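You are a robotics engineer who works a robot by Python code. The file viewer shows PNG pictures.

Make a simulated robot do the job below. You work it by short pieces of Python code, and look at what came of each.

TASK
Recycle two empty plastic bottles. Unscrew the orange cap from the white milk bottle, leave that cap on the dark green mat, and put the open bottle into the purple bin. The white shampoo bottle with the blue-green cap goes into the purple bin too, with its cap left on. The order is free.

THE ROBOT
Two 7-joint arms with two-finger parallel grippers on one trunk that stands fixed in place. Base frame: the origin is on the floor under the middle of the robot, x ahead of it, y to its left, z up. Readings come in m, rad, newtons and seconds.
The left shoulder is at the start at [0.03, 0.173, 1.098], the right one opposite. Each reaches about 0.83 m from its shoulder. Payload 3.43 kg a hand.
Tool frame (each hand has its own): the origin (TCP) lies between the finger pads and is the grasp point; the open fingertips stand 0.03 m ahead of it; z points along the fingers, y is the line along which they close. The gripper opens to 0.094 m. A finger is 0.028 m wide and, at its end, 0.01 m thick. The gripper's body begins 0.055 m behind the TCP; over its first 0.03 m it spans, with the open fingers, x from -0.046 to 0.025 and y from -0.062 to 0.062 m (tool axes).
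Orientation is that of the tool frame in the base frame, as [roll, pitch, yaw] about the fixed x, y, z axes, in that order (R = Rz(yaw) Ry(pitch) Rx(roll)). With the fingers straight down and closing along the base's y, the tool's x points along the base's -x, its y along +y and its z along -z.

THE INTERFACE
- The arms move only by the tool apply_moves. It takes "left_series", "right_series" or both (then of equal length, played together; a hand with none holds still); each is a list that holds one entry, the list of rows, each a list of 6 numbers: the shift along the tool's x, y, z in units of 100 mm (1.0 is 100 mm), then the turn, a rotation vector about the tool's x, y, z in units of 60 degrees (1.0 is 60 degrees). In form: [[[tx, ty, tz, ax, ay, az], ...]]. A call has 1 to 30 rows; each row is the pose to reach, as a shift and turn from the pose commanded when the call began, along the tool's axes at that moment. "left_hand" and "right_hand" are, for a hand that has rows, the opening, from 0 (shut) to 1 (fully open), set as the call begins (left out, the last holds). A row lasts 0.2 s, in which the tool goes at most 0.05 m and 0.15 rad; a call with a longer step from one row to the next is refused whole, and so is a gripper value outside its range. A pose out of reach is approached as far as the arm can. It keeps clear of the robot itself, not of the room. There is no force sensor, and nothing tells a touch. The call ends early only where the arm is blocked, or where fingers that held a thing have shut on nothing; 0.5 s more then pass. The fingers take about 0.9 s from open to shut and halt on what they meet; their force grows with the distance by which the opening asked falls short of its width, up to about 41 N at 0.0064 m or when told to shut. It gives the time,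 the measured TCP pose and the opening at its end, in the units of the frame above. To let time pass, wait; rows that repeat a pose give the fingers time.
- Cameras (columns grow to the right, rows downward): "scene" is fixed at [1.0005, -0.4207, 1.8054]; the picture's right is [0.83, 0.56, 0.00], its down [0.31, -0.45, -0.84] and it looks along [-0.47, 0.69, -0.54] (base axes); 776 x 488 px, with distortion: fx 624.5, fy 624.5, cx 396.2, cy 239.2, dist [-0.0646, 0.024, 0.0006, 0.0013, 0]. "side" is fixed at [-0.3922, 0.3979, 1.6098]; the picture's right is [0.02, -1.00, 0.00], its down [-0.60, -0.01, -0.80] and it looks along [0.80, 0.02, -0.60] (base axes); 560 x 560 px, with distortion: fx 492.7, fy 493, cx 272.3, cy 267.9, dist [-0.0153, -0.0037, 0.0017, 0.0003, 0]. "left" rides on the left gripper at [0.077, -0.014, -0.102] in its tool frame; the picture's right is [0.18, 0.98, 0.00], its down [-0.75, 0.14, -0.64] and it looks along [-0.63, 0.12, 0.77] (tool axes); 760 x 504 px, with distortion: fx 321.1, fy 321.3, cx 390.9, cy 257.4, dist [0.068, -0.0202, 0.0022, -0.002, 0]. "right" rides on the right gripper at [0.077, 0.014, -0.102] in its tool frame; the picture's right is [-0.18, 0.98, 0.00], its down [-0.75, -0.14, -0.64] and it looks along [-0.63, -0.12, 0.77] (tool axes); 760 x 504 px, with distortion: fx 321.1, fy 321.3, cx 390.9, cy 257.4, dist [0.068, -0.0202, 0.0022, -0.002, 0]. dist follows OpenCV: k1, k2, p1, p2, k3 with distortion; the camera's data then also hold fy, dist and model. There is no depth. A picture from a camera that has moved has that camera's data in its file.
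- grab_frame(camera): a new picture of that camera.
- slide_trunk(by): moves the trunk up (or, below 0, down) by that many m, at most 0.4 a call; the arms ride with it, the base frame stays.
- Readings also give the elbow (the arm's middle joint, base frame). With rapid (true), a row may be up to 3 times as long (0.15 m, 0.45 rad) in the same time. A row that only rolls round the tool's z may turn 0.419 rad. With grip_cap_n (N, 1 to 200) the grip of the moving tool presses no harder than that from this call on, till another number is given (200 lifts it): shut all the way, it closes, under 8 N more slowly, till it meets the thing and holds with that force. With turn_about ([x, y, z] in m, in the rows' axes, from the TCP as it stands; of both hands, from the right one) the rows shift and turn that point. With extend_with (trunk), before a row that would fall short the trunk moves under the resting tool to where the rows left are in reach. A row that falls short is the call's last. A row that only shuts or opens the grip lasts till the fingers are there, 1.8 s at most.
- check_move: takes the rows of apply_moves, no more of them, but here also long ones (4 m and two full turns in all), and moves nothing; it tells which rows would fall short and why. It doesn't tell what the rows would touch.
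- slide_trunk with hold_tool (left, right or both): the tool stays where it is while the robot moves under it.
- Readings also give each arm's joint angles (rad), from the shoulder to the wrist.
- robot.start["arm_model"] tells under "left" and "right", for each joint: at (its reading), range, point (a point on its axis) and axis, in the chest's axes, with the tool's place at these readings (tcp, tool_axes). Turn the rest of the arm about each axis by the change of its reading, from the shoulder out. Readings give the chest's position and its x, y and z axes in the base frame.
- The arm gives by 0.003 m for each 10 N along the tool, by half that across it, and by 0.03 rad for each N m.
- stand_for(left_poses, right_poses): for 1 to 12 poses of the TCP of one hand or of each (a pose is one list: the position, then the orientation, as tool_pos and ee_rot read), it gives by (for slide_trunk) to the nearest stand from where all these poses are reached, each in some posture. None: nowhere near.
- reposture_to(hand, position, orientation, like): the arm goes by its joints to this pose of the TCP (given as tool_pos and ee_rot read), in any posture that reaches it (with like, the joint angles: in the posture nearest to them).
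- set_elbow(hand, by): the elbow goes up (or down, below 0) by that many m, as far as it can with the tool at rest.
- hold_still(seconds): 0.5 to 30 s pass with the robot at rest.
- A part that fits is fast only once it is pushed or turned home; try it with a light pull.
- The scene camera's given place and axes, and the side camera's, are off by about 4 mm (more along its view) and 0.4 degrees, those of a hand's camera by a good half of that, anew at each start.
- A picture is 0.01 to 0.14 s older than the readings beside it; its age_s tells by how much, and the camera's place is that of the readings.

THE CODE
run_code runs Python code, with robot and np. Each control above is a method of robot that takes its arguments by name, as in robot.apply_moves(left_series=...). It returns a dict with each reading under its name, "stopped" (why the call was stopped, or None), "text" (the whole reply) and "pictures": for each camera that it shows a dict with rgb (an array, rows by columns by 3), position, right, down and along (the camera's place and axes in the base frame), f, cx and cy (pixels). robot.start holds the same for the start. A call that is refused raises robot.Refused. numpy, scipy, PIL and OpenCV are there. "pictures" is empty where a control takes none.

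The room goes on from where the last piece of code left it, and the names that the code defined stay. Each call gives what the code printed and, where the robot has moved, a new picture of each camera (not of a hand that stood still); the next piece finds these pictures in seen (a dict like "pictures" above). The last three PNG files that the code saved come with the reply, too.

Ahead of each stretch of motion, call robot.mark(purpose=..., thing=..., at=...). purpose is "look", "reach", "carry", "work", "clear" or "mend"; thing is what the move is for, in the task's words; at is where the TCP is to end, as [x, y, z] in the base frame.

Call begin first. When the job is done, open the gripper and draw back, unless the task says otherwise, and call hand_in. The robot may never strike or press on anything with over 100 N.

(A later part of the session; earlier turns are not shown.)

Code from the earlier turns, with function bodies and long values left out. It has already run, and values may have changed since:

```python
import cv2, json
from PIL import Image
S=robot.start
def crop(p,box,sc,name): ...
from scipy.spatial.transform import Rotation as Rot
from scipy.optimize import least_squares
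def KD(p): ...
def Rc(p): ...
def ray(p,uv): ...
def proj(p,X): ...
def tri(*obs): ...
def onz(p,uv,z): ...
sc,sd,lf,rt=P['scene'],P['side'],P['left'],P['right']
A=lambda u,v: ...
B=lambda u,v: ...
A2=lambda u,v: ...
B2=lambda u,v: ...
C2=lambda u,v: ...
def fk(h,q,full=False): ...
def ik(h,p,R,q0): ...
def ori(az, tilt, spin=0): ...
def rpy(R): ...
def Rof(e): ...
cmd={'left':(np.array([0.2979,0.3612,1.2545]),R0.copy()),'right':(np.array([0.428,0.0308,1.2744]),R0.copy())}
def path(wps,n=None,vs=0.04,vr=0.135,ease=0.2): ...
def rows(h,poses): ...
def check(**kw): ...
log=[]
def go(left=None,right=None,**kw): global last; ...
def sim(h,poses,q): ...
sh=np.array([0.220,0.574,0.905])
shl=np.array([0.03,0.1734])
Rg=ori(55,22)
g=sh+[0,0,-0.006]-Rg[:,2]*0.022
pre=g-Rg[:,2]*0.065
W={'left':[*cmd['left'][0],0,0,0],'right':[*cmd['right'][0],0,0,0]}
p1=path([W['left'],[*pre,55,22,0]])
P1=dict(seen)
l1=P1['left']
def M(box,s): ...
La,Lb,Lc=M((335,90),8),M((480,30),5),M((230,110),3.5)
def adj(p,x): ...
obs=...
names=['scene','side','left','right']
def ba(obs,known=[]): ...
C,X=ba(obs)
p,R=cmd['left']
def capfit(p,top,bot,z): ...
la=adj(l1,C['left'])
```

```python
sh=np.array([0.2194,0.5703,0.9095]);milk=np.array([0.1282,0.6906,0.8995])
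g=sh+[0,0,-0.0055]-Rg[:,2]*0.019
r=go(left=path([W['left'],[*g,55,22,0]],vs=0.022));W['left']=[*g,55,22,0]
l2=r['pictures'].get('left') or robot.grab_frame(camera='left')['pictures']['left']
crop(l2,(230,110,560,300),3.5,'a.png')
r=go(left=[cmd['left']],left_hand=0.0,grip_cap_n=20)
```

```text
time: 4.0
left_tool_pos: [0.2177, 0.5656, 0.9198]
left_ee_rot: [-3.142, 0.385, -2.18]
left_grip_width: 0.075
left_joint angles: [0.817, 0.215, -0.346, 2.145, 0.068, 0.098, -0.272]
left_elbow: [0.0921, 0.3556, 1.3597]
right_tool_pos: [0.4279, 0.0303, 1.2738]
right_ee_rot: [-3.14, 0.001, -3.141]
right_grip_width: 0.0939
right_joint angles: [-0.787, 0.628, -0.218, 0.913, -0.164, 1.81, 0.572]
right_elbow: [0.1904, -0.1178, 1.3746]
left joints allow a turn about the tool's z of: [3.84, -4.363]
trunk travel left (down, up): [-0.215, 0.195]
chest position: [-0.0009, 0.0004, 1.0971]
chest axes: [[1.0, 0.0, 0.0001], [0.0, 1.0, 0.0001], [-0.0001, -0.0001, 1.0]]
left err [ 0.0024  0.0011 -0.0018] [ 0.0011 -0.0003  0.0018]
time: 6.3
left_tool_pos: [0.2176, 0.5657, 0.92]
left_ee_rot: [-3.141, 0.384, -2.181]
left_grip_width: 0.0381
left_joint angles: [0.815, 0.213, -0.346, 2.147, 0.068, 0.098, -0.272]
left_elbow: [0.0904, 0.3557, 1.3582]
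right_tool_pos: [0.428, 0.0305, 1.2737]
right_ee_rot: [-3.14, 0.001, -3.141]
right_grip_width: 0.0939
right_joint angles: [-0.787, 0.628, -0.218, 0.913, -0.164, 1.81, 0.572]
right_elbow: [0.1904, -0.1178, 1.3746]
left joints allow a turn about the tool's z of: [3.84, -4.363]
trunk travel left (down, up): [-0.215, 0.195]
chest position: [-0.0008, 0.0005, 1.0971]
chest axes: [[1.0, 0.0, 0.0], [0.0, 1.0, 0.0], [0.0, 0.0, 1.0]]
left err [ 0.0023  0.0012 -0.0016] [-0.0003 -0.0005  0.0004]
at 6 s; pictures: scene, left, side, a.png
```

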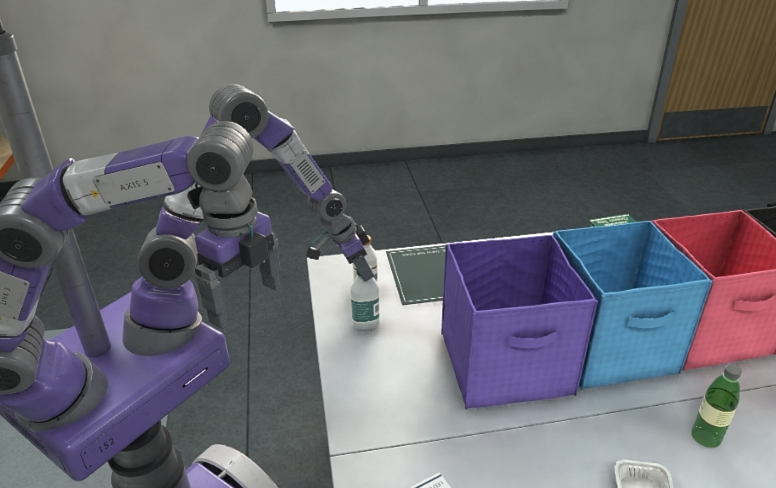

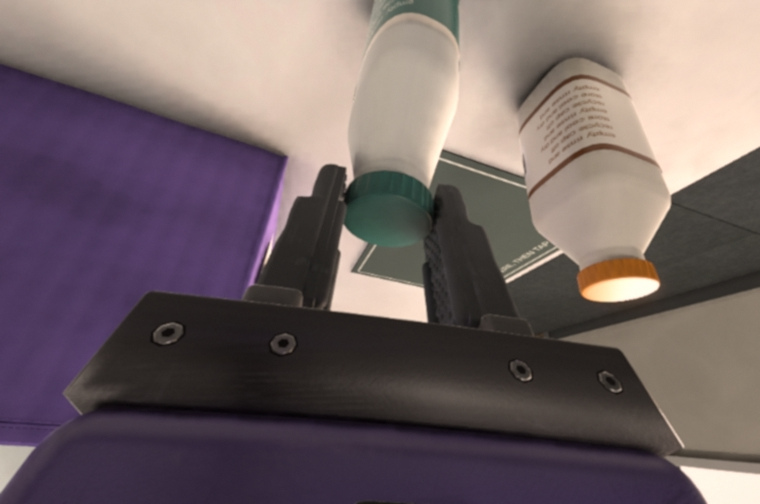

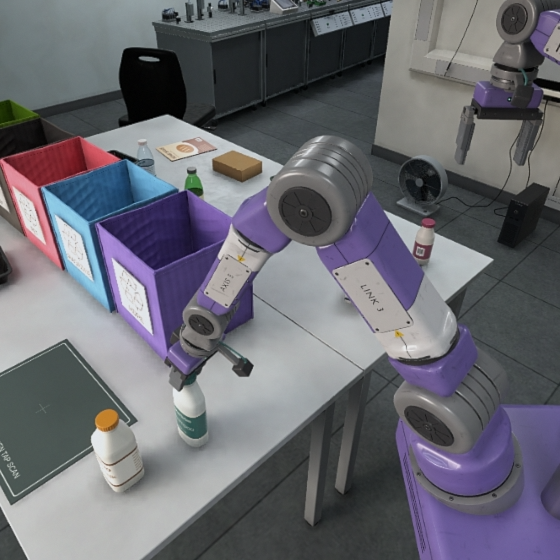

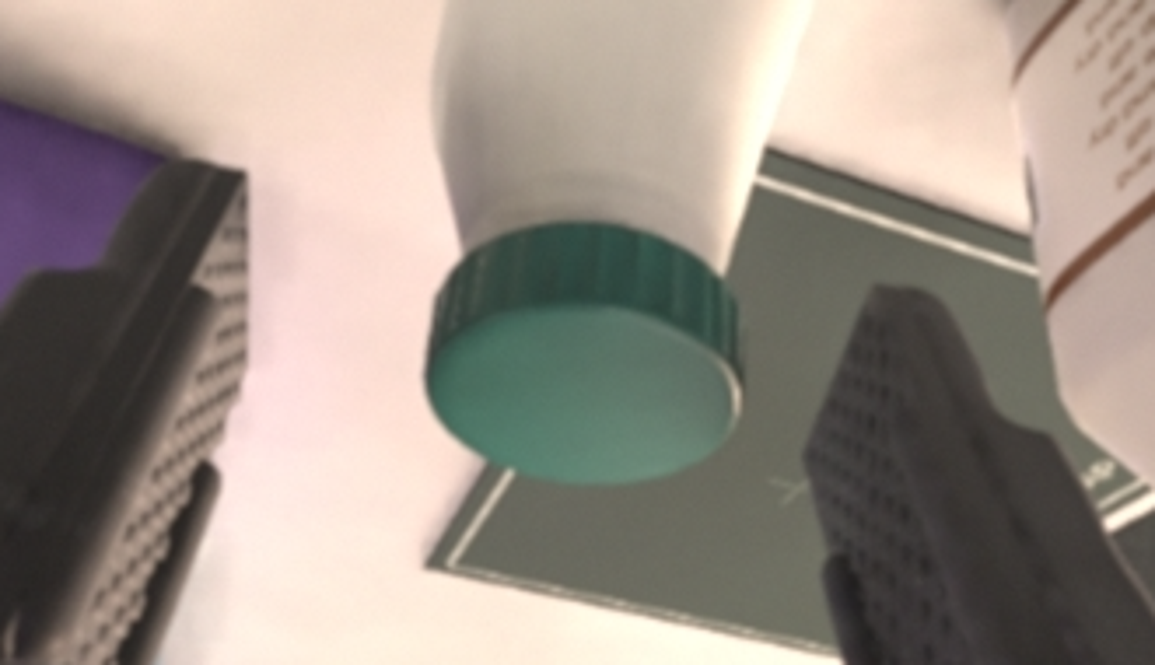

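```python
P2=dict(seen);l3=P2['left']
Xc,e=tri((adj(P2['scene'],C['scene']),(314,253)),(adj(P2['side'],C['side']),(243,367)))
print('cam box in tool',Rg.T@(Xc-np.array(last['left_tool_pos'])),e)
bc=np.array([X[k] for k in('t0','t1','t2','t3')]);zt=0.722;zr=1.005
nb=np.array([0.7366,0.6764]);lb=np.array([-0.6764,0.7366])
def BN(n,l,z): return [*(shl+n*nb+l*lb),z]
def dwall(Q):
    Q=np.atleast_2d(Q);d=[]
    for i in range(4):
        a,b=bc[i,:2],bc[(i+1)%4,:2];t=np.clip((Q[:,:2]-a)@(b-a)/np.sum((b-a)**2),0,1)
        d.append(np.hypot(np.linalg.norm(Q[:,:2]-a-t[:,None]*(b-a),axis=1),np.maximum(0,Q[:,2]-zr)))
    return np.min(d,0)-0.004
hand=[([0.086,-0.016,-0.112],0.023)]+[([x,y,z],0.002) for x in(-.046,-.01,.025) for y in(-.062,0,.062) for z in(-.055,-.07,-.085)]+[([0,0,z],0.047) for z in(-.11,-.14,-.17,-.205)]+[([0,y,z],.016) for y in(-.04,.04) for z in(.02,0,-.02,-.04)]
def clear(poses,sph):
    c=np.array([s[0] for s in sph]);rr=np.array([s[1] for s in sph])
    return np.array([np.min(dwall(p+c@R.T)-rr) for p,R in poses])
bot=[(Rg.T@(np.array([sh[0],sh[1],z])-g),0.04) for z in np.linspace(0.74,0.87,8)]
wps=[W['left'],[g[0]+.003,g[1]-.003,1.0,55,22,0],[*BN(0.43,0.09,1.17),49,36,0],[*BN(0.53,0.0,1.235),42,52,0],[*BN(0.63,-0.05,1.17),39,46,0],[*BN(0.68,-0.065,1.04),38,28,0],[*BN(0.685,-0.065,0.972),38,22,0]]
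p2=path(wps,vs=0.042)
print(len(p2));print(clear(p2,hand));print(clear(p2,bot))
print(np.array([np.linalg.norm(p-0.205*R[:,2]-[0.03,0.1734,1.098]) for p,R in p2]))
check(left=p2)
q=np.array(last['left_joint angles'])
for p,R in p2[::2]:
    q,e=ik('left',p,R,q);print(q,round(e,4))
```

```text
cam box in tool [ 0.0842 -0.0195 -0.1145] [0.0015, 0.0015]
22
[0.1598 0.1605 0.1652 0.1653 0.1654 0.1718 0.1823 0.1932 0.1991 0.2032 0.2064 0.204  0.1869 0.1644 0.1405 0.114  0.0779 0.0451 0.0295 0.0289 0.029  0.0269]
[0.1603 0.1601 0.1595 0.1577 0.1485 0.1329 0.1118 0.0845 0.0483 0.0217 0.0226 0.0371 0.0418 0.0494 0.0559 0.0493 0.0451 0.0433 0.0436 0.0442 0.0447 0.045 ]
[0.3581 0.3598 0.3635 0.3702 0.3754 0.3797 0.3857 0.3953 0.4079 0.4197 0.434  0.4546 0.4795 0.5035 0.5265 0.5484 0.5709 0.591  0.6023 0.6087 0.6127 0.6147]
every row is in reach
[ 0.7734  0.1777 -0.3897  2.1497  0.037   0.1309 -0.2487] 0.0
[ 0.6876  0.0544 -0.4269  2.1285 -0.2122  0.2751 -0.0028] 0.0
[ 0.6883 -0.12   -0.3062  2.0813 -0.3716  0.4832  0.1635] 0.0
[ 0.678  -0.2537 -0.1546  2.0394 -0.4578  0.5851  0.2719] 0.0
[ 0.6605 -0.2697 -0.0255  1.9468 -0.533   0.5752  0.3619] 0.0
[ 0.6671 -0.1726  0.1036  1.8334 -0.709   0.4795  0.5413] 0.0
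[ 0.6076  0.0439  0.1428  1.6186 -0.814   0.5126  0.6236] 0.0
[ 0.6176  0.3031  0.1734  1.3625 -0.7611  0.5796  0.5287] 0.0
[ 0.6493  0.5729  0.2315  1.06   -0.6683  0.7654  0.3723] 0.0
[ 0.6565  0.8246  0.2595  0.7585 -0.6176  0.957   0.2522] 0.0
[ 0.6601  0.961   0.2651  0.6106 -0.6038  1.0248  0.2031] 0.0
at 6 s; pictures: scene, side
```

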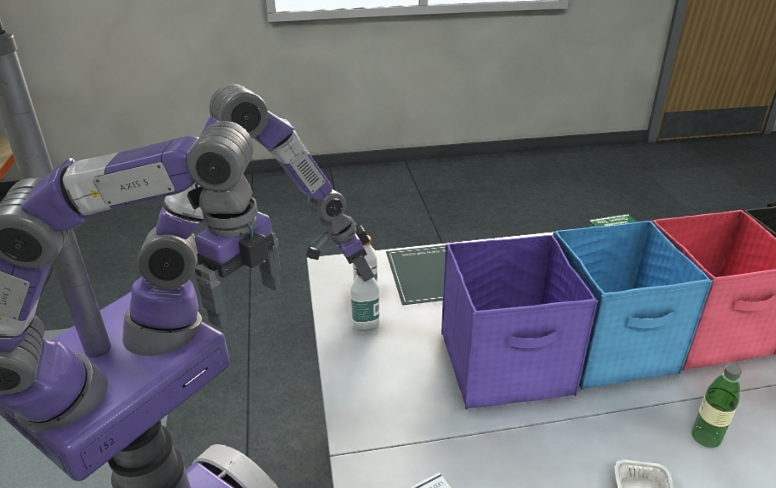

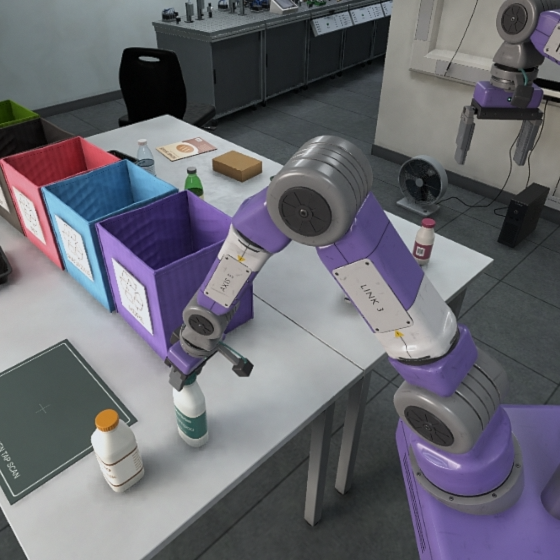

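```python
wps=[W['left'],[g[0]+.002,g[1]-.003,1.0,55,22,0],[*BN(0.42,0.09,1.19),49,37,0],[*BN(0.52,0.0,1.25),42,52,0],[*BN(0.63,-0.05,1.17),39,46,0],[*BN(0.68,-0.065,1.04),38,28,0],[*BN(0.685,-0.065,0.961),38,22,0]]
p2=path(wps,vs=0.042)
print(len(p2),clear(p2,hand).min(),clear(p2,bot).min())
assert clear(p2,hand).min()>0.014 and clear(p2,bot).min()>0.03
robot.mark(purpose='carry',thing='white shampoo bottle into the purple bin',at=list(map(float,wps[-1][:3])))
r=go(left=p2);W['left']=wps[-1]
```

```text
23 0.020795470314070953 0.037852057940044696
time: 11.5
left_tool_pos: [0.5734, 0.5896, 0.961]
left_ee_rot: [3.136, 0.383, -2.479]
left_grip_width: 0.0382
left_joint angles: [0.616, 0.976, 0.07, 0.632, -0.421, 0.969, 0.15]
left_elbow: [0.2678, 0.3782, 1.1868]
right_tool_pos: [0.4277, 0.0303, 1.2738]
right_ee_rot: [-3.14, 0.001, -3.141]
right_grip_width: 0.0939
right_joint angles: [-0.787, 0.628, -0.218, 0.913, -0.164, 1.81, 0.572]
right_elbow: [0.1904, -0.1178, 1.3746]
left joints allow a turn about the tool's z of: [3.316, -2.967]
trunk travel left (down, up): [-0.215, 0.195]
chest position: [-0.001, 0.0004, 1.0971]
chest axes: [[1.0, 0.0, 0.0002], [0.0, 1.0, 0.0002], [-0.0002, -0.0002, 1.0]]
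left err [-0.0051  0.0007  0.    ] [0.0035 0.004  0.0015]
at 12 s; pictures: scene, left, side
```

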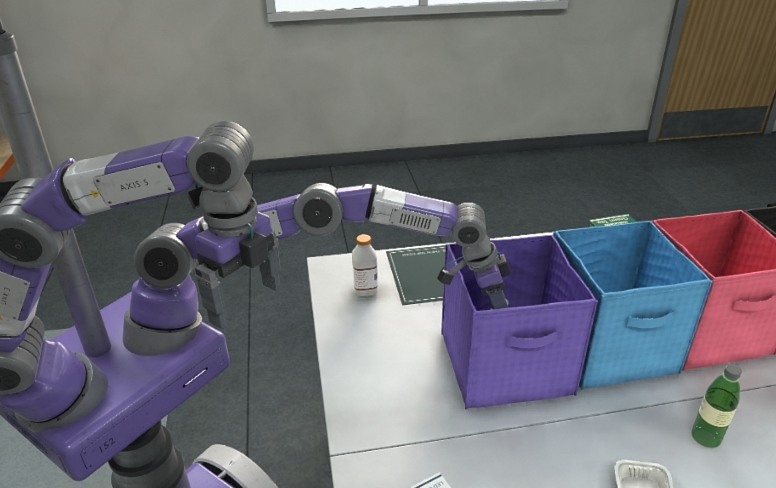

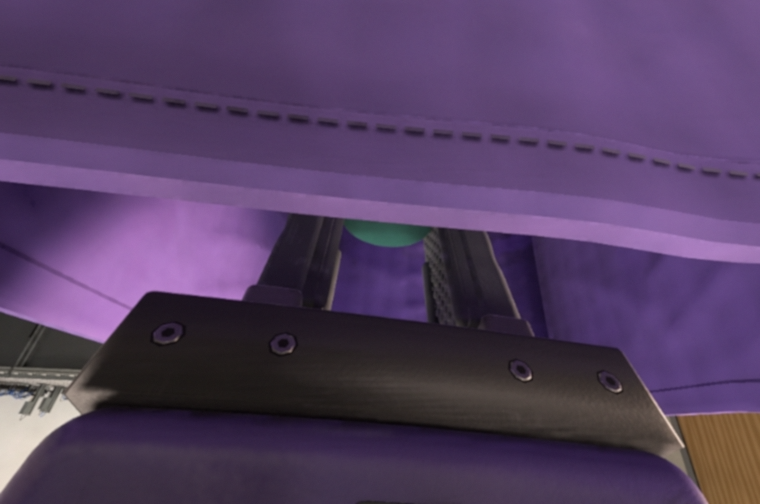

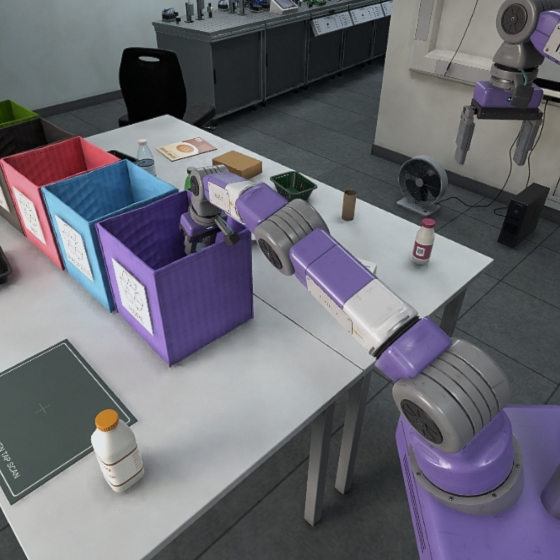

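```python
P3=dict(seen)
crop(l3,(500,45,690,315),4,'a.png')
crop(l3,(310,130,470,260),6,'b.png')
d=np.abs(P3['scene']['rgb'].astype(float)-sc['rgb']).mean(2);d2=np.abs(P3['side']['rgb'].astype(float)-sd['rgb']).mean(2)
Image.fromarray(np.hstack([np.clip(d[200:430,400:640]*5,0,255),np.clip(d2[160:390,60:300]*5,0,255)]).astype(np.uint8)).resize((1200,575)).save('c.png')
for a,b in [((130,640),(270,487)),((470,450),(610,510)),((100,385),(230,213)),((380,172),(520,240))]:
    u,v=onz(la,Lb(*a),0.8),onz(la,Lb(*b),0.8);print(np.degrees(np.arctan2(*(v-u)[1::-1])))
sda=adj(sd,C['side'])
for a,b in [((270,675),(385,597)),((305,808),(420,722))]:
    u,v=onz(sda,B(*a),0.8),onz(sda,B(*b),0.8);print(np.degrees(np.arctan2(*(v-u)[1::-1])))
for r_ in log:
    p,R=fk('left',r_['left_joint angles']);print(p-r_['left_tool_pos'])
```

```text
-134.27259742051436
134.0658909097132
-134.8141326518833
134.05774043899913
-46.10243667149629
-44.2632850402966
[ 0.0002  0.0003 -0.0001]
[ 0.0003 -0.0003  0.0011]
[ 0.001  -0.0013  0.0014]
[ 0.0017  0.0001 -0.0002]
at 12 s; pictures: a.png, b.png, c.png
```

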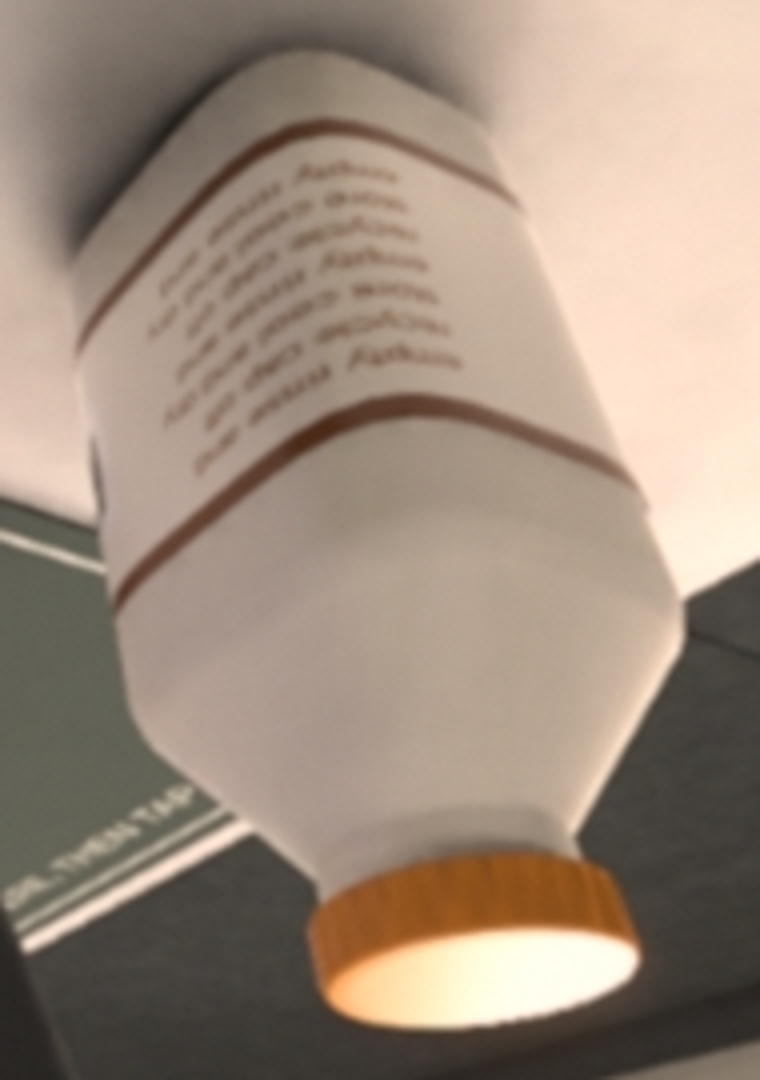

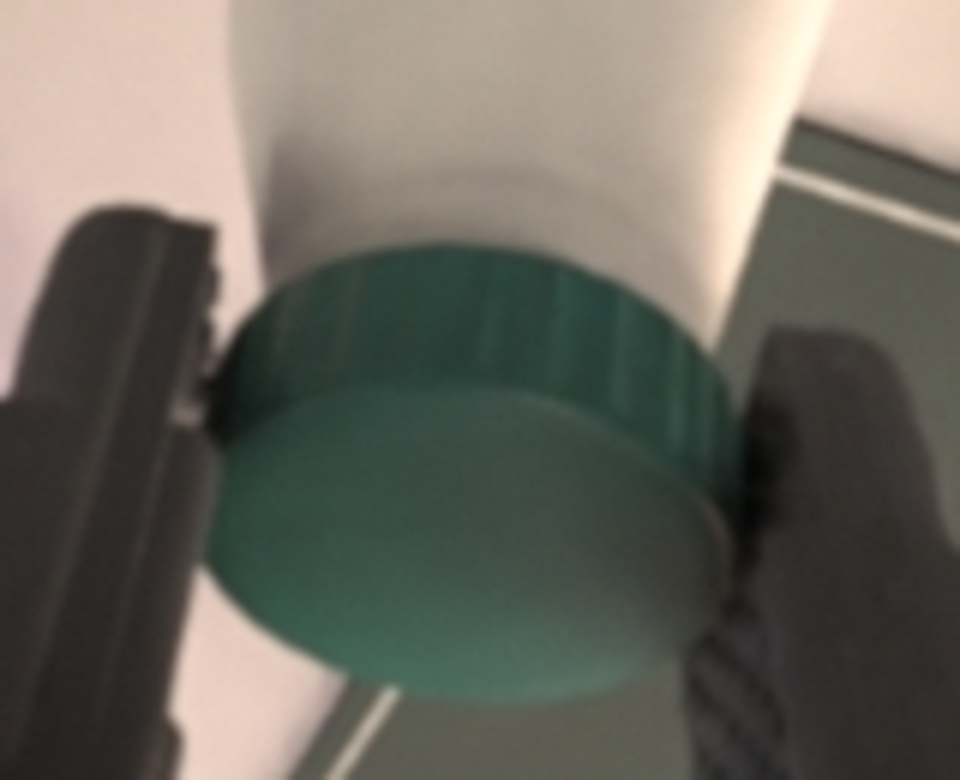

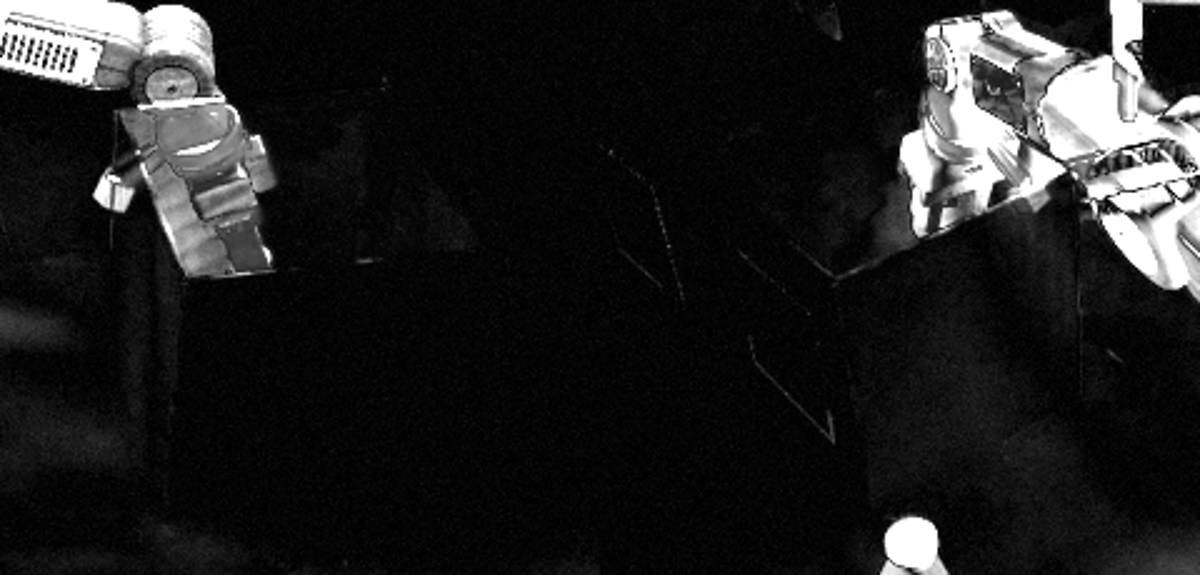

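```python
up=[*BN(0.655,-0.055,1.085),38,18,0]
p3=path([W['left'],up],vs=0.035)
mg=milk+[0,0,0.015]
wps=[up,[*BN(0.56,0.03,1.12),45,10,-35],[0.19,0.66,1.07,70,2,-122],[milk[0],milk[1],0.972,79,0,-153]]
p4=path(wps)
print(len(p3),clear(p3,hand),len(p4),clear(p4,hand))
check(left=p3+p4);print(sim('left',p3+p4,last['left_joint angles']))
assert clear(p3,hand).min()>0.015 and clear(p4,hand).min()>0.03
robot.mark(purpose='clear',thing='white shampoo bottle',at=list(map(float,up[:3])))
go(left=[cmd['left']],left_hand=0.75)
r=go(left=p3);W['left']=up
if r['pictures'].get('left') is not None: Image.fromarray(r['pictures']['left']['rgb']).save('a.png')
robot.mark(purpose='reach',thing='orange cap of the white milk bottle',at=list(map(float,mg)))
r=go(left=p4);W['left']=wps[-1]
```

```text
5 [0.0289 0.0331 0.0373 0.0524 0.0632] 18 [0.0595 0.0562 0.0584 0.0698 0.0797 0.0836 0.0875 0.0932 0.1027 0.1156 0.131  0.148  0.1659 0.1827 0.1859 0.1909 0.1968 0.2012]
every row is in reach
(array([ 1.4908,  0.4493,  0.1953,  1.3271, -0.1938,  1.0379, -2.5501]), np.float64(6.122058494862295e-07))
time: 12.4
left_tool_pos: [0.5739, 0.5893, 0.9609]
left_ee_rot: [-3.141, 0.384, -2.48]
left_grip_width: 0.0708
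left_joint angles: [0.618, 0.976, 0.073, 0.632, -0.417, 0.969, 0.148]
left_elbow: [0.2678, 0.3797, 1.1831]
right_tool_pos: [0.428, 0.0304, 1.2737]
right_ee_rot: [-3.14, 0.001, -3.141]
right_grip_width: 0.0939
right_joint angles: [-0.787, 0.628, -0.218, 0.913, -0.164, 1.81, 0.572]
right_elbow: [0.1904, -0.1178, 1.3746]
left joints allow a turn about the tool's z of: [3.316, -2.967]
trunk travel left (down, up): [-0.215, 0.195]
chest position: [-0.0008, 0.0005, 1.0971]
chest axes: [[1.0, 0.0, 0.0], [0.0, 1.0, 0.0], [0.0, 0.0, 1.0]]
left err [-0.0046  0.0004 -0.0001] [-0.0004 -0.0004 -0.0019]
time: 14.2
left_tool_pos: [0.5484, 0.5769, 1.0831]
left_ee_rot: [-3.136, 0.317, -2.48]
left_grip_width: 0.0708
left_joint angles: [0.56, 0.853, 0.075, 0.466, -0.384, 1.321, 0.091]
left_elbow: [0.2552, 0.367, 1.2251]
right_tool_pos: [0.4281, 0.0305, 1.2736]
right_ee_rot: [-3.14, 0.001, -3.141]
right_grip_width: 0.0939
right_joint angles: [-0.787, 0.628, -0.218, 0.913, -0.164, 1.81, 0.572]
right_elbow: [0.1904, -0.1178, 1.3746]
left joints allow a turn about the tool's z of: [3.142, -2.967]
trunk travel left (down, up): [-0.215, 0.195]
chest position: [-0.0007, 0.0005, 1.0971]
chest axes: [[1.0, 0.0, -0.0001], [0.0, 1.0, 0.0], [0.0001, 0.0, 1.0]]
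left err [-0.0013  0.001  -0.0019] [-0.0024 -0.0055 -0.0034]
time: 18.2
left_tool_pos: [0.1281, 0.6912, 0.9712]
left_ee_rot: [-3.141, -0.001, 1.852]
left_grip_width: 0.0708
left_joint angles: [1.531, 0.454, 0.257, 1.325, -0.229, 1.044, -2.527]
left_elbow: [0.0465, 0.4302, 1.2923]
right_tool_pos: [0.428, 0.0307, 1.2737]
right_ee_rot: [-3.14, 0.001, -3.141]
right_grip_width: 0.0939
right_joint angles: [-0.787, 0.628, -0.218, 0.909, -0.164, 1.812, 0.572]
right_elbow: [0.1917, -0.1161, 1.3732]
left joints allow a turn about the tool's z of: [0.524, -6.283]
trunk travel left (down, up): [-0.215, 0.195]
chest position: [-0.0008, 0.0007, 1.0967]
chest axes: [[1.0, 0.0, 0.0], [0.0, 1.0, -0.0002], [0.0, 0.0002, 1.0]]
left err [-0.0001  0.0006 -0.0008] [0.0008 0.0008 0.002 ]
at 18 s; pictures: scene, left, side
```

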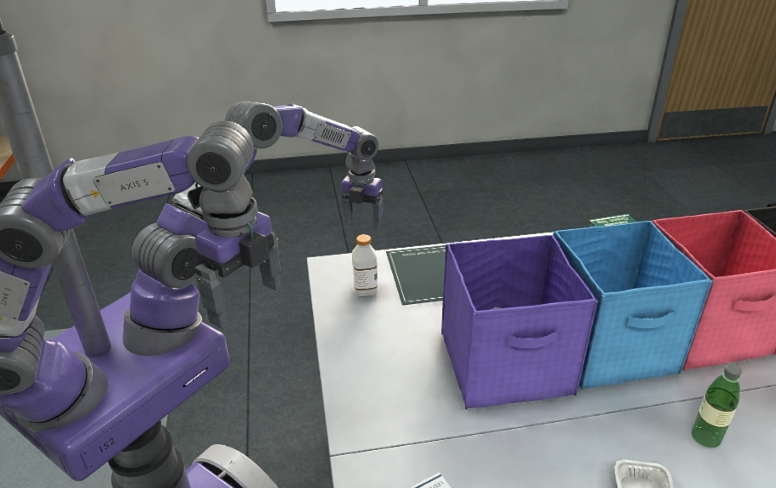

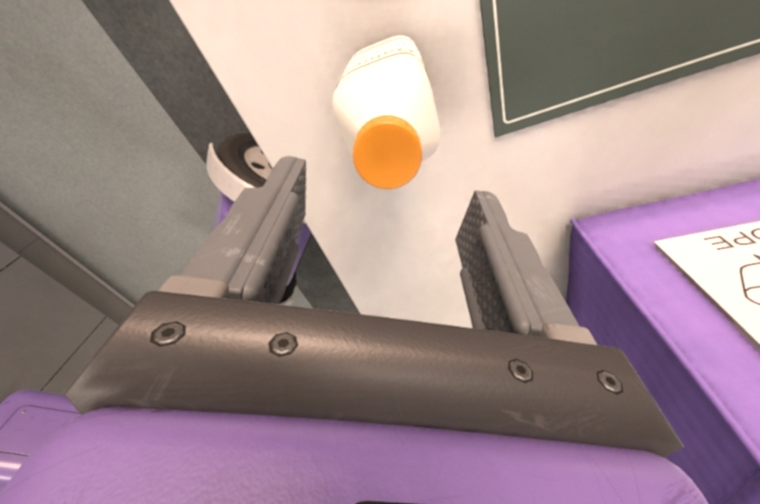

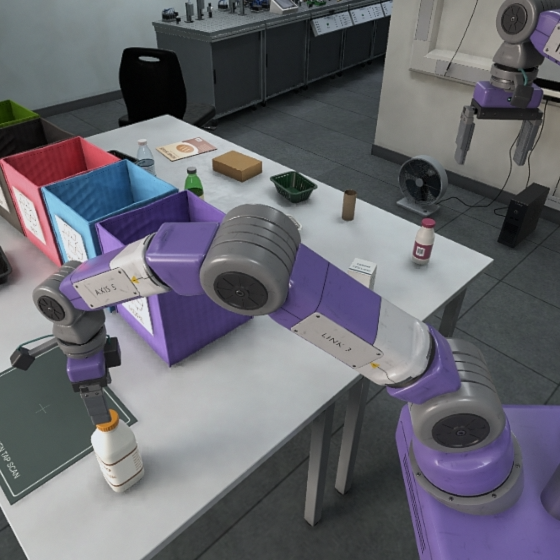

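```python
P4=dict(seen);l4=P4['left']
def orange(p,lo=(5,110,90),hi=(25,255,255),box=None):
    hsv=cv2.cvtColor(np.ascontiguousarray(p['rgb']).astype(np.uint8),cv2.COLOR_RGB2HSV);m=cv2.inRange(hsv,lo,hi)
    if box: k=np.zeros_like(m);k[box[1]:box[3],box[0]:box[2]]=255;m&=k
    cs,_=cv2.findContours(m,cv2.RETR_EXTERNAL,cv2.CHAIN_APPROX_NONE);return max(cs,key=cv2.contourArea)[:,0].astype(float)
ct=orange(l4);print(ct.min(0),ct.max(0))
l4a=adj(l4,C['left'])
cf=capfit(l4a,[u for u in ct if u[1]>150],[u for u in ct if u[1]<125],0.8995);print(cf)
uvc=proj(l4a,[*cf[0][:2],0.8995])[0];print(uvc)
Ld=M((500,45),4)
l3a=adj(l3,C['left'])
cf3=capfit(l3a,[Ld(*u) for u in[(321,993),(450,1029),(640,955),(550,926),(420,940),(570,1008)]],[Ld(500,851),Ld(370,879)],0.8995);print(cf3)
obs['milk']=obs['milk'][:2]+[('left',l1,tuple(proj(la,[0.1285,0.6906,0.8997])[0])),('left',l4,tuple(uvc)),('left',l3,tuple(proj(l3a,[*cf3[0][:2],.8995])[0]))]
obs['m1'].append(('left',l4,(495.3,136.5)))
obs['b0'].append(('left',l4,(570.5,219.5)))
C2_,X2=ba(obs);print(C2_);print(X2)
for r_,pp in((log[0],l1),(log[2],l3),(log[-1],l4)):
    R=Rof(r_['left_ee_rot']);print(R.T@(pp['position']-r_['left_tool_pos']))
crop(l4,(260,20,620,280),3,'a.png')
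```

```text
[352. 116.] [421. 188.]
(array([0.1259, 0.6936, 0.0187]), array([0.0087]), np.float64(0.0003388663877795933))
[386.8346 157.2292]
(array([0.1279, 0.6903, 0.0195]), array([0.0115]), np.float64(0.0002980334617131118))
rms 0.4353943236933091
{'scene': array([-0.0005, -0.0002, -0.0015, -0.0022,  0.0011, -0.0017]), 'side': array([ 0.0002, -0.0009, -0.0042,  0.0001, -0.0019,  0.0025]), 'left': array([ 0.0008,  0.0006,  0.0052,  0.0002, -0.0004,  0.0019]), 'right': array([ 0., -0.,  0.,  0.,  0., -0.])}
{'milk': array([0.1272, 0.6931, 0.8985]), 'sh': array([0.219 , 0.5717, 0.9087]), 'm1': array([0.2509, 0.6978, 0.7215]), 'mx': array([0.2772, 0.915 , 0.7204]), 'm2': array([0.4903, 0.9362, 0.7214]), 'b0': array([0.404 , 0.656 , 0.7207]), 'b1': array([0.5785, 0.4666, 0.7237]), 't0': array([0.4068, 0.6548, 1.0034]), 't1': array([0.5949, 0.8342, 1.0045]), 't2': array([0.7707, 0.6467, 1.0015]), 't3': array([0.5787, 0.4673, 1.0029])}
[ 0.0769 -0.0146 -0.1016]
[ 0.0776 -0.0156 -0.1037]
[ 0.0769 -0.013  -0.1021]
at 18 s; pictures: a.png
```

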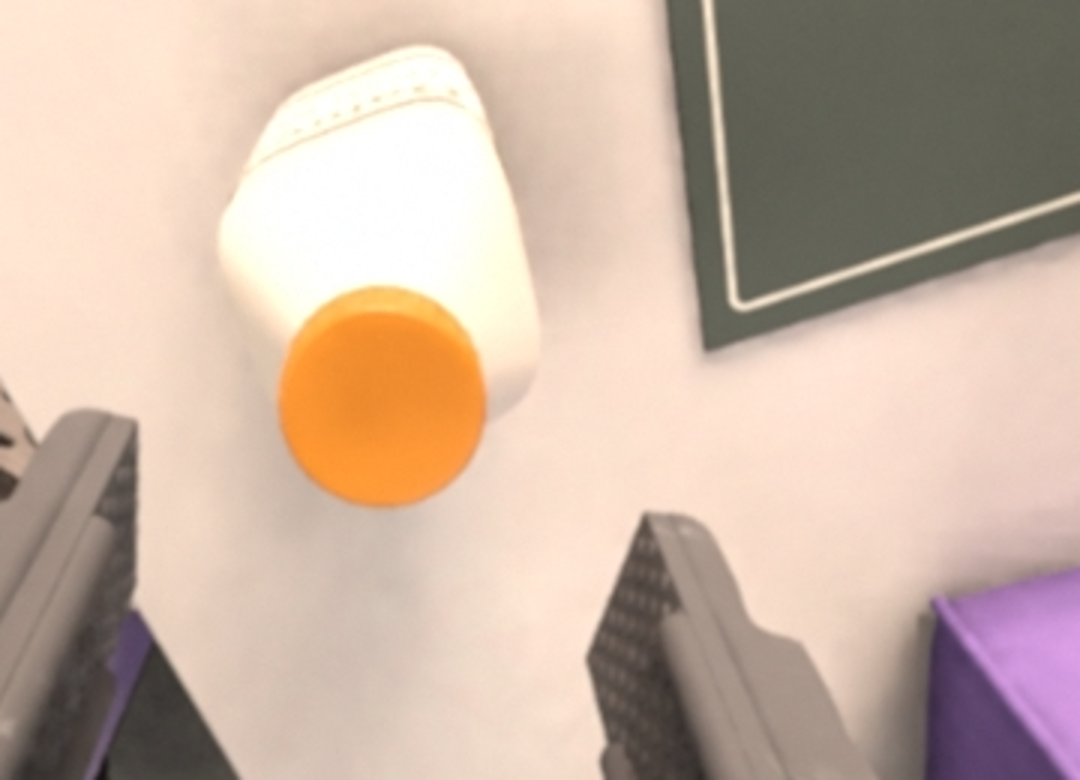

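```python
Le=M((260,20),3)
def toolcam(p,r_,h='left'):
    R=Rof(r_[h+'_ee_rot']);q=dict(p);q['position']=np.array([0.077,-0.014 if h=='left' else 0.014,-0.102])
    q['right'],q['down'],q['along']=Rc(p)@R;return q
tc=toolcam(lf,S)
half=lambda w:w/2+0.0013
known=[('left',tc,Le(138,420),[.014,-half(.0708),.03],np.array([1,6.])),('left',tc,Le(644,512),[.014,half(.0708),.03],np.array([1,6.])),('left',tc,Le(585,660),[-.014,half(.0708),.03],np.array([1.5,6.])),
('left',tc,M((310,130),6)(217,226),[.014,-half(.0381),.03],np.array([1,6.])),('left',tc,M((310,130),6)(770,326),[.014,half(.0381),.03],np.array([1,6.]))]
C,X=ba(obs,known);print(C['left'],X['milk'],X['m1'])
tca=adj(tc,C['left'])
for k in known: print(proj(tca,k[3])[0]-k[2])
dz=0.9713-X['milk'][2]
off=onz(tca,uvc,dz);print('cap in tool',off)
```

```text
rms 0.45185999173337704
[0.0013 0.0003 0.0047 0.0006 0.0009 0.0018] [0.127  0.6934 0.8982] [0.251  0.6979 0.7209]
[-0.1457 -1.4723]
[ 0.5551 -2.0496]
[ 0.327  -1.1115]
[-0.3834 -1.8222]
[ 0.9996 -1.8794]
cap in tool [ 0.0029 -0.0011  0.0731]
at 18 s; pictures: none, as the robot has not moved
```

```python
mg=np.array([0.1265,0.6931,0.9137])
w=[*mg,79,0,-153]
robot.mark(purpose='reach',thing='orange cap of the white milk bottle',at=list(map(float,mg)))
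r=go(left=path([W['left'],w],vs=0.02));W['left']=w
```

```text
time: 19.4
left_tool_pos: [0.1268, 0.6926, 0.9119]
left_ee_rot: [-3.139, -0.001, 1.854]
left_grip_width: 0.0708
left_joint angles: [1.522, 0.555, 0.234, 1.346, -0.253, 0.923, -2.512]
left_elbow: [0.0474, 0.4485, 1.269]
right_tool_pos: [0.428, 0.0305, 1.2737]
right_ee_rot: [-3.14, 0.001, -3.141]
right_grip_width: 0.0939
right_joint angles: [-0.787, 0.628, -0.218, 0.909, -0.164, 1.812, 0.572]
right_elbow: [0.1917, -0.1161, 1.3732]
left joints allow a turn about the tool's z of: [0.698, -6.283]
trunk travel left (down, up): [-0.215, 0.195]
chest position: [-0.0008, 0.0005, 1.0967]
chest axes: [[1.0, 0.0, 0.0], [0.0, 1.0, 0.0], [0.0, 0.0, 1.0]]
left err [ 0.0003 -0.0005 -0.0018] [0.0002 0.0028 0.004 ]
at 19 s; pictures: scene, left, side
```

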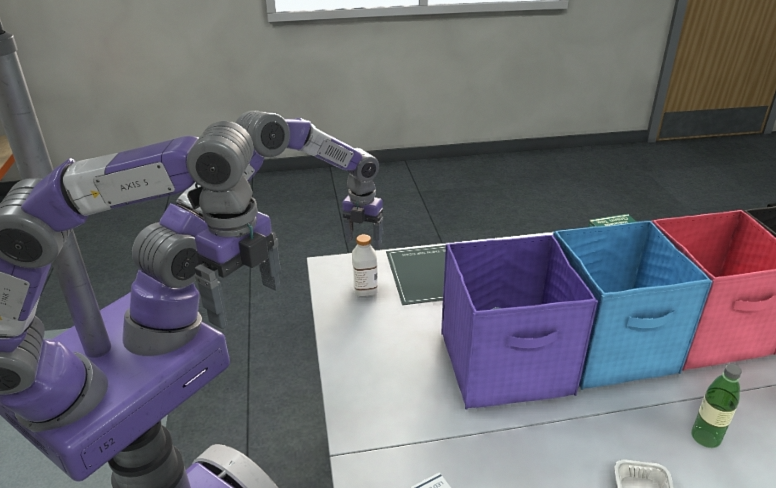

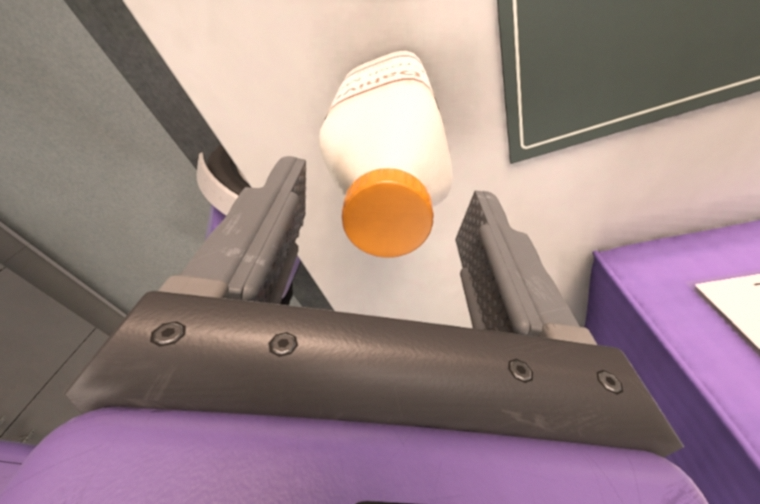

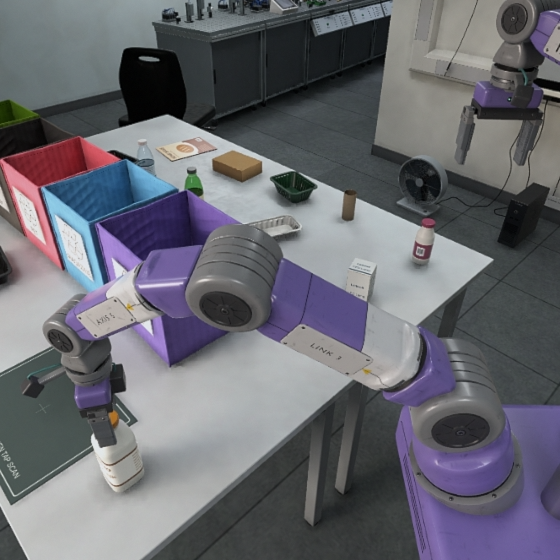

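```python
P5=dict(seen);l5=P5['left']
ct=orange(l5);print(ct.min(0),ct.max(0))
for z in(0.012,0.014,0.016): print(z,capfit(tca,[u for u in ct if u[1]>218],None,z))
crop(l5,(270,30,530,280),4,'a.png')
crop(P5['scene'],(330,200,400,305),9,'b.png')
# body width from the silhouette at the shoulder
l5a=adj(l5,C['left']);m=X['milk']
for z in (0.83,0.84,0.85):
    print(z,[np.round(np.linalg.norm(onz(l5a,u,z)[:2]-m[:2]),4) for u in[(320,135),(451,187)]])
l3a=adj(l3,C['left']);e1=np.array([.7071,-.7071]);e2=np.array([-.7071,-.7071])
for z in (0.81,0.815,0.82,0.825):
    print('stripe',z,(onz(l3a,Ld(180,540),z)[:2]-m[:2])@e1,(onz(l3a,Ld(570,452),z)[:2]-m[:2])@e2,(onz(l5a,(365,89.5),z)[:2]-m[:2])@-e1,(onz(adj(sd,C['side']),B(330,637),z)[:2]-m[:2])@e2)
```

```text
[342. 169.] [432. 257.]
0.012 (array([ 0.0011, -0.0001,  0.0184]), None, np.float64(0.0003125470408619768))
0.014 (array([-0.0002,  0.0001,  0.0187]), None, np.float64(0.0003181979398724291))
0.016 (array([-0.0015,  0.0003,  0.0191]), None, np.float64(0.00032384885155311086))
0.83 [np.float64(0.039), np.float64(0.0434)]
0.84 [np.float64(0.0381), np.float64(0.0394)]
0.85 [np.float64(0.0377), np.float64(0.0359)]
stripe 0.81 0.025523460395027706 0.029069715412811763 0.03220864843392645 0.025749017590395433
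stripe 0.815 0.03011852525623455 0.03192422241203958 0.033158241812947374 0.029190065612872823
stripe 0.82 0.03471359011744147 0.03477872941126743 0.03410783519196823 0.03263111363535029
stripe 0.825 0.0393086549786484 0.0376332364104953 0.03505742857098916 0.036072161657827874
at 19 s; pictures: a.png, b.png
```

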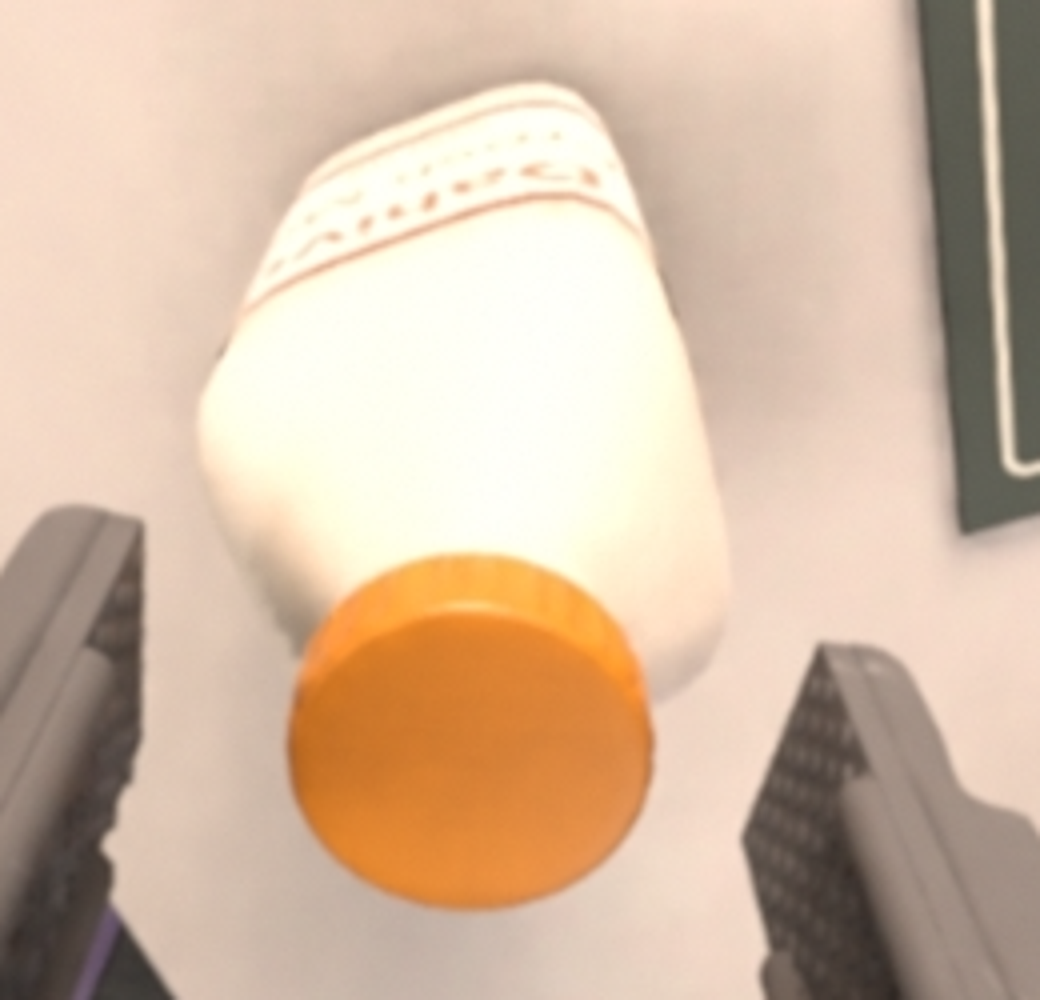

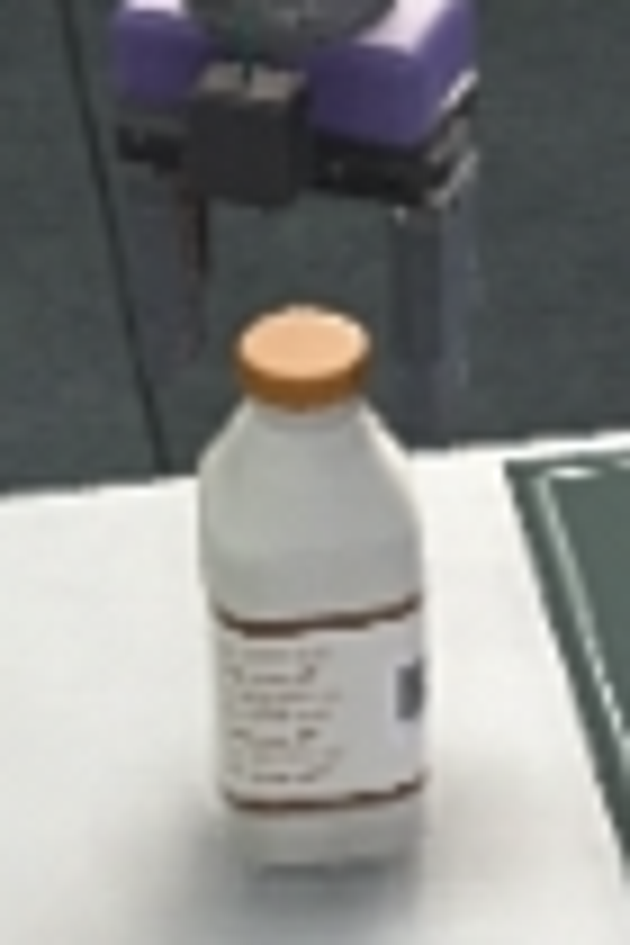

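```python
for H,zl,tl in [((0.37,0.36),1.06,90),((0.37,0.36),1.06,75),((0.37,0.36),1.12,75),((0.39,0.35),1.10,75),((0.36,0.38),1.08,72)]:
    Rr=ori(65,tl);gr=np.array([*H,zl-0.107]);pr=gr-Rr[:,2]*0.10
    pl=path([W['left'],[mg[0]+.002,mg[1]-.008,0.97,78,0,-153],[*H,zl,29,0,-173]],n=20)
    prr=path([W['right'],[*pr,65,tl,0]],n=20)
    print(H,zl,tl,'L',sim('left',pl,last['left_joint angles'])[0],clear(pl,hand).min())
    q,_=sim('right',prr,last['right_joint angles']);print(' Rpre',q,fk('right',q,True)[2][[3,5]].ravel());print(' R',sim('right',[(gr,Rr)],q))
    check(left=pl+[pl[-1]],right=prr+[(gr,Rr)])
```

```text
(0.37, 0.36) 1.06 90 L [ 0.9939  0.1633  0.7338  1.8851 -0.5075  1.0915 -2.5569] 0.16431098730924315
 Rpre [ 0.5428  2.0595  1.2438  2.1212 -2.8623  0.5996  0.6998] [ 0.2865 -0.2266  0.9067  0.2896  0.0606  0.992 ]
 R (array([ 0.185 ,  2.0595,  1.3616,  1.7211, -2.8623,  0.5034,  0.7777]), np.float64(0.02911730114273169))
every row is in reach
(0.37, 0.36) 1.06 75 L [ 0.9939  0.1633  0.7338  1.8851 -0.5075  1.0915 -2.5569] 0.16431098730924315
 Rpre [-1.5157  1.2561 -0.7446  2.1853 -0.2561 -1.2268  0.598 ] [0.0713 0.0948 1.2757 0.2455 0.093  1.0319]
 R (array([-1.436 ,  1.4151, -0.6937,  1.7763, -0.2233, -0.9929,  0.6489]), np.float64(1.1421293716732686e-05))
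every row is in reach
(0.37, 0.36) 1.12 75 L [ 1.0144  0.0926  0.7891  1.7633 -0.4283  1.2574 -2.6209] 0.17251000638543523
 Rpre [-1.5503  1.0633 -0.7922  2.2094 -0.3686 -1.0853  0.6043] [0.0613 0.0559 1.3253 0.2455 0.093  1.0919]
 R (array([-1.4575,  1.2584, -0.7157,  1.8146, -0.3272, -0.901 ,  0.6776]), np.float64(1.095007189029222e-05))
every row is in reach
(0.39, 0.35) 1.1 75 L [ 0.9414  0.1813  0.7797  1.7546 -0.5022  1.2351 -2.5239] 0.16555255609065256
 Rpre [-1.4244  1.0816 -0.7286  2.1846 -0.3897 -1.1298  0.5337] [0.0967 0.0555 1.318  0.2655 0.083  1.0719]
 R (array([-1.3527,  1.2733, -0.6567,  1.787 , -0.3446, -0.9318,  0.6077]), np.float64(1.1134083716494305e-05))
every row is in reach
(0.36, 0.38) 1.08 72 L [ 1.0467  0.1148  0.7281  1.8426 -0.4519  1.1364 -2.6624] 0.16490535773707987
 Rpre [-1.58    1.1695 -0.7617  2.1489 -0.3118 -1.0454  0.6416] [0.0516 0.0799 1.2994 0.2374 0.1171 1.0672]
 R (array([-1.4771,  1.3627, -0.6989,  1.7373, -0.2848, -0.8495,  0.7038]), np.float64(1.1755859453449356e-05))
every row is in reach
at 19 s; pictures: scene, side
```

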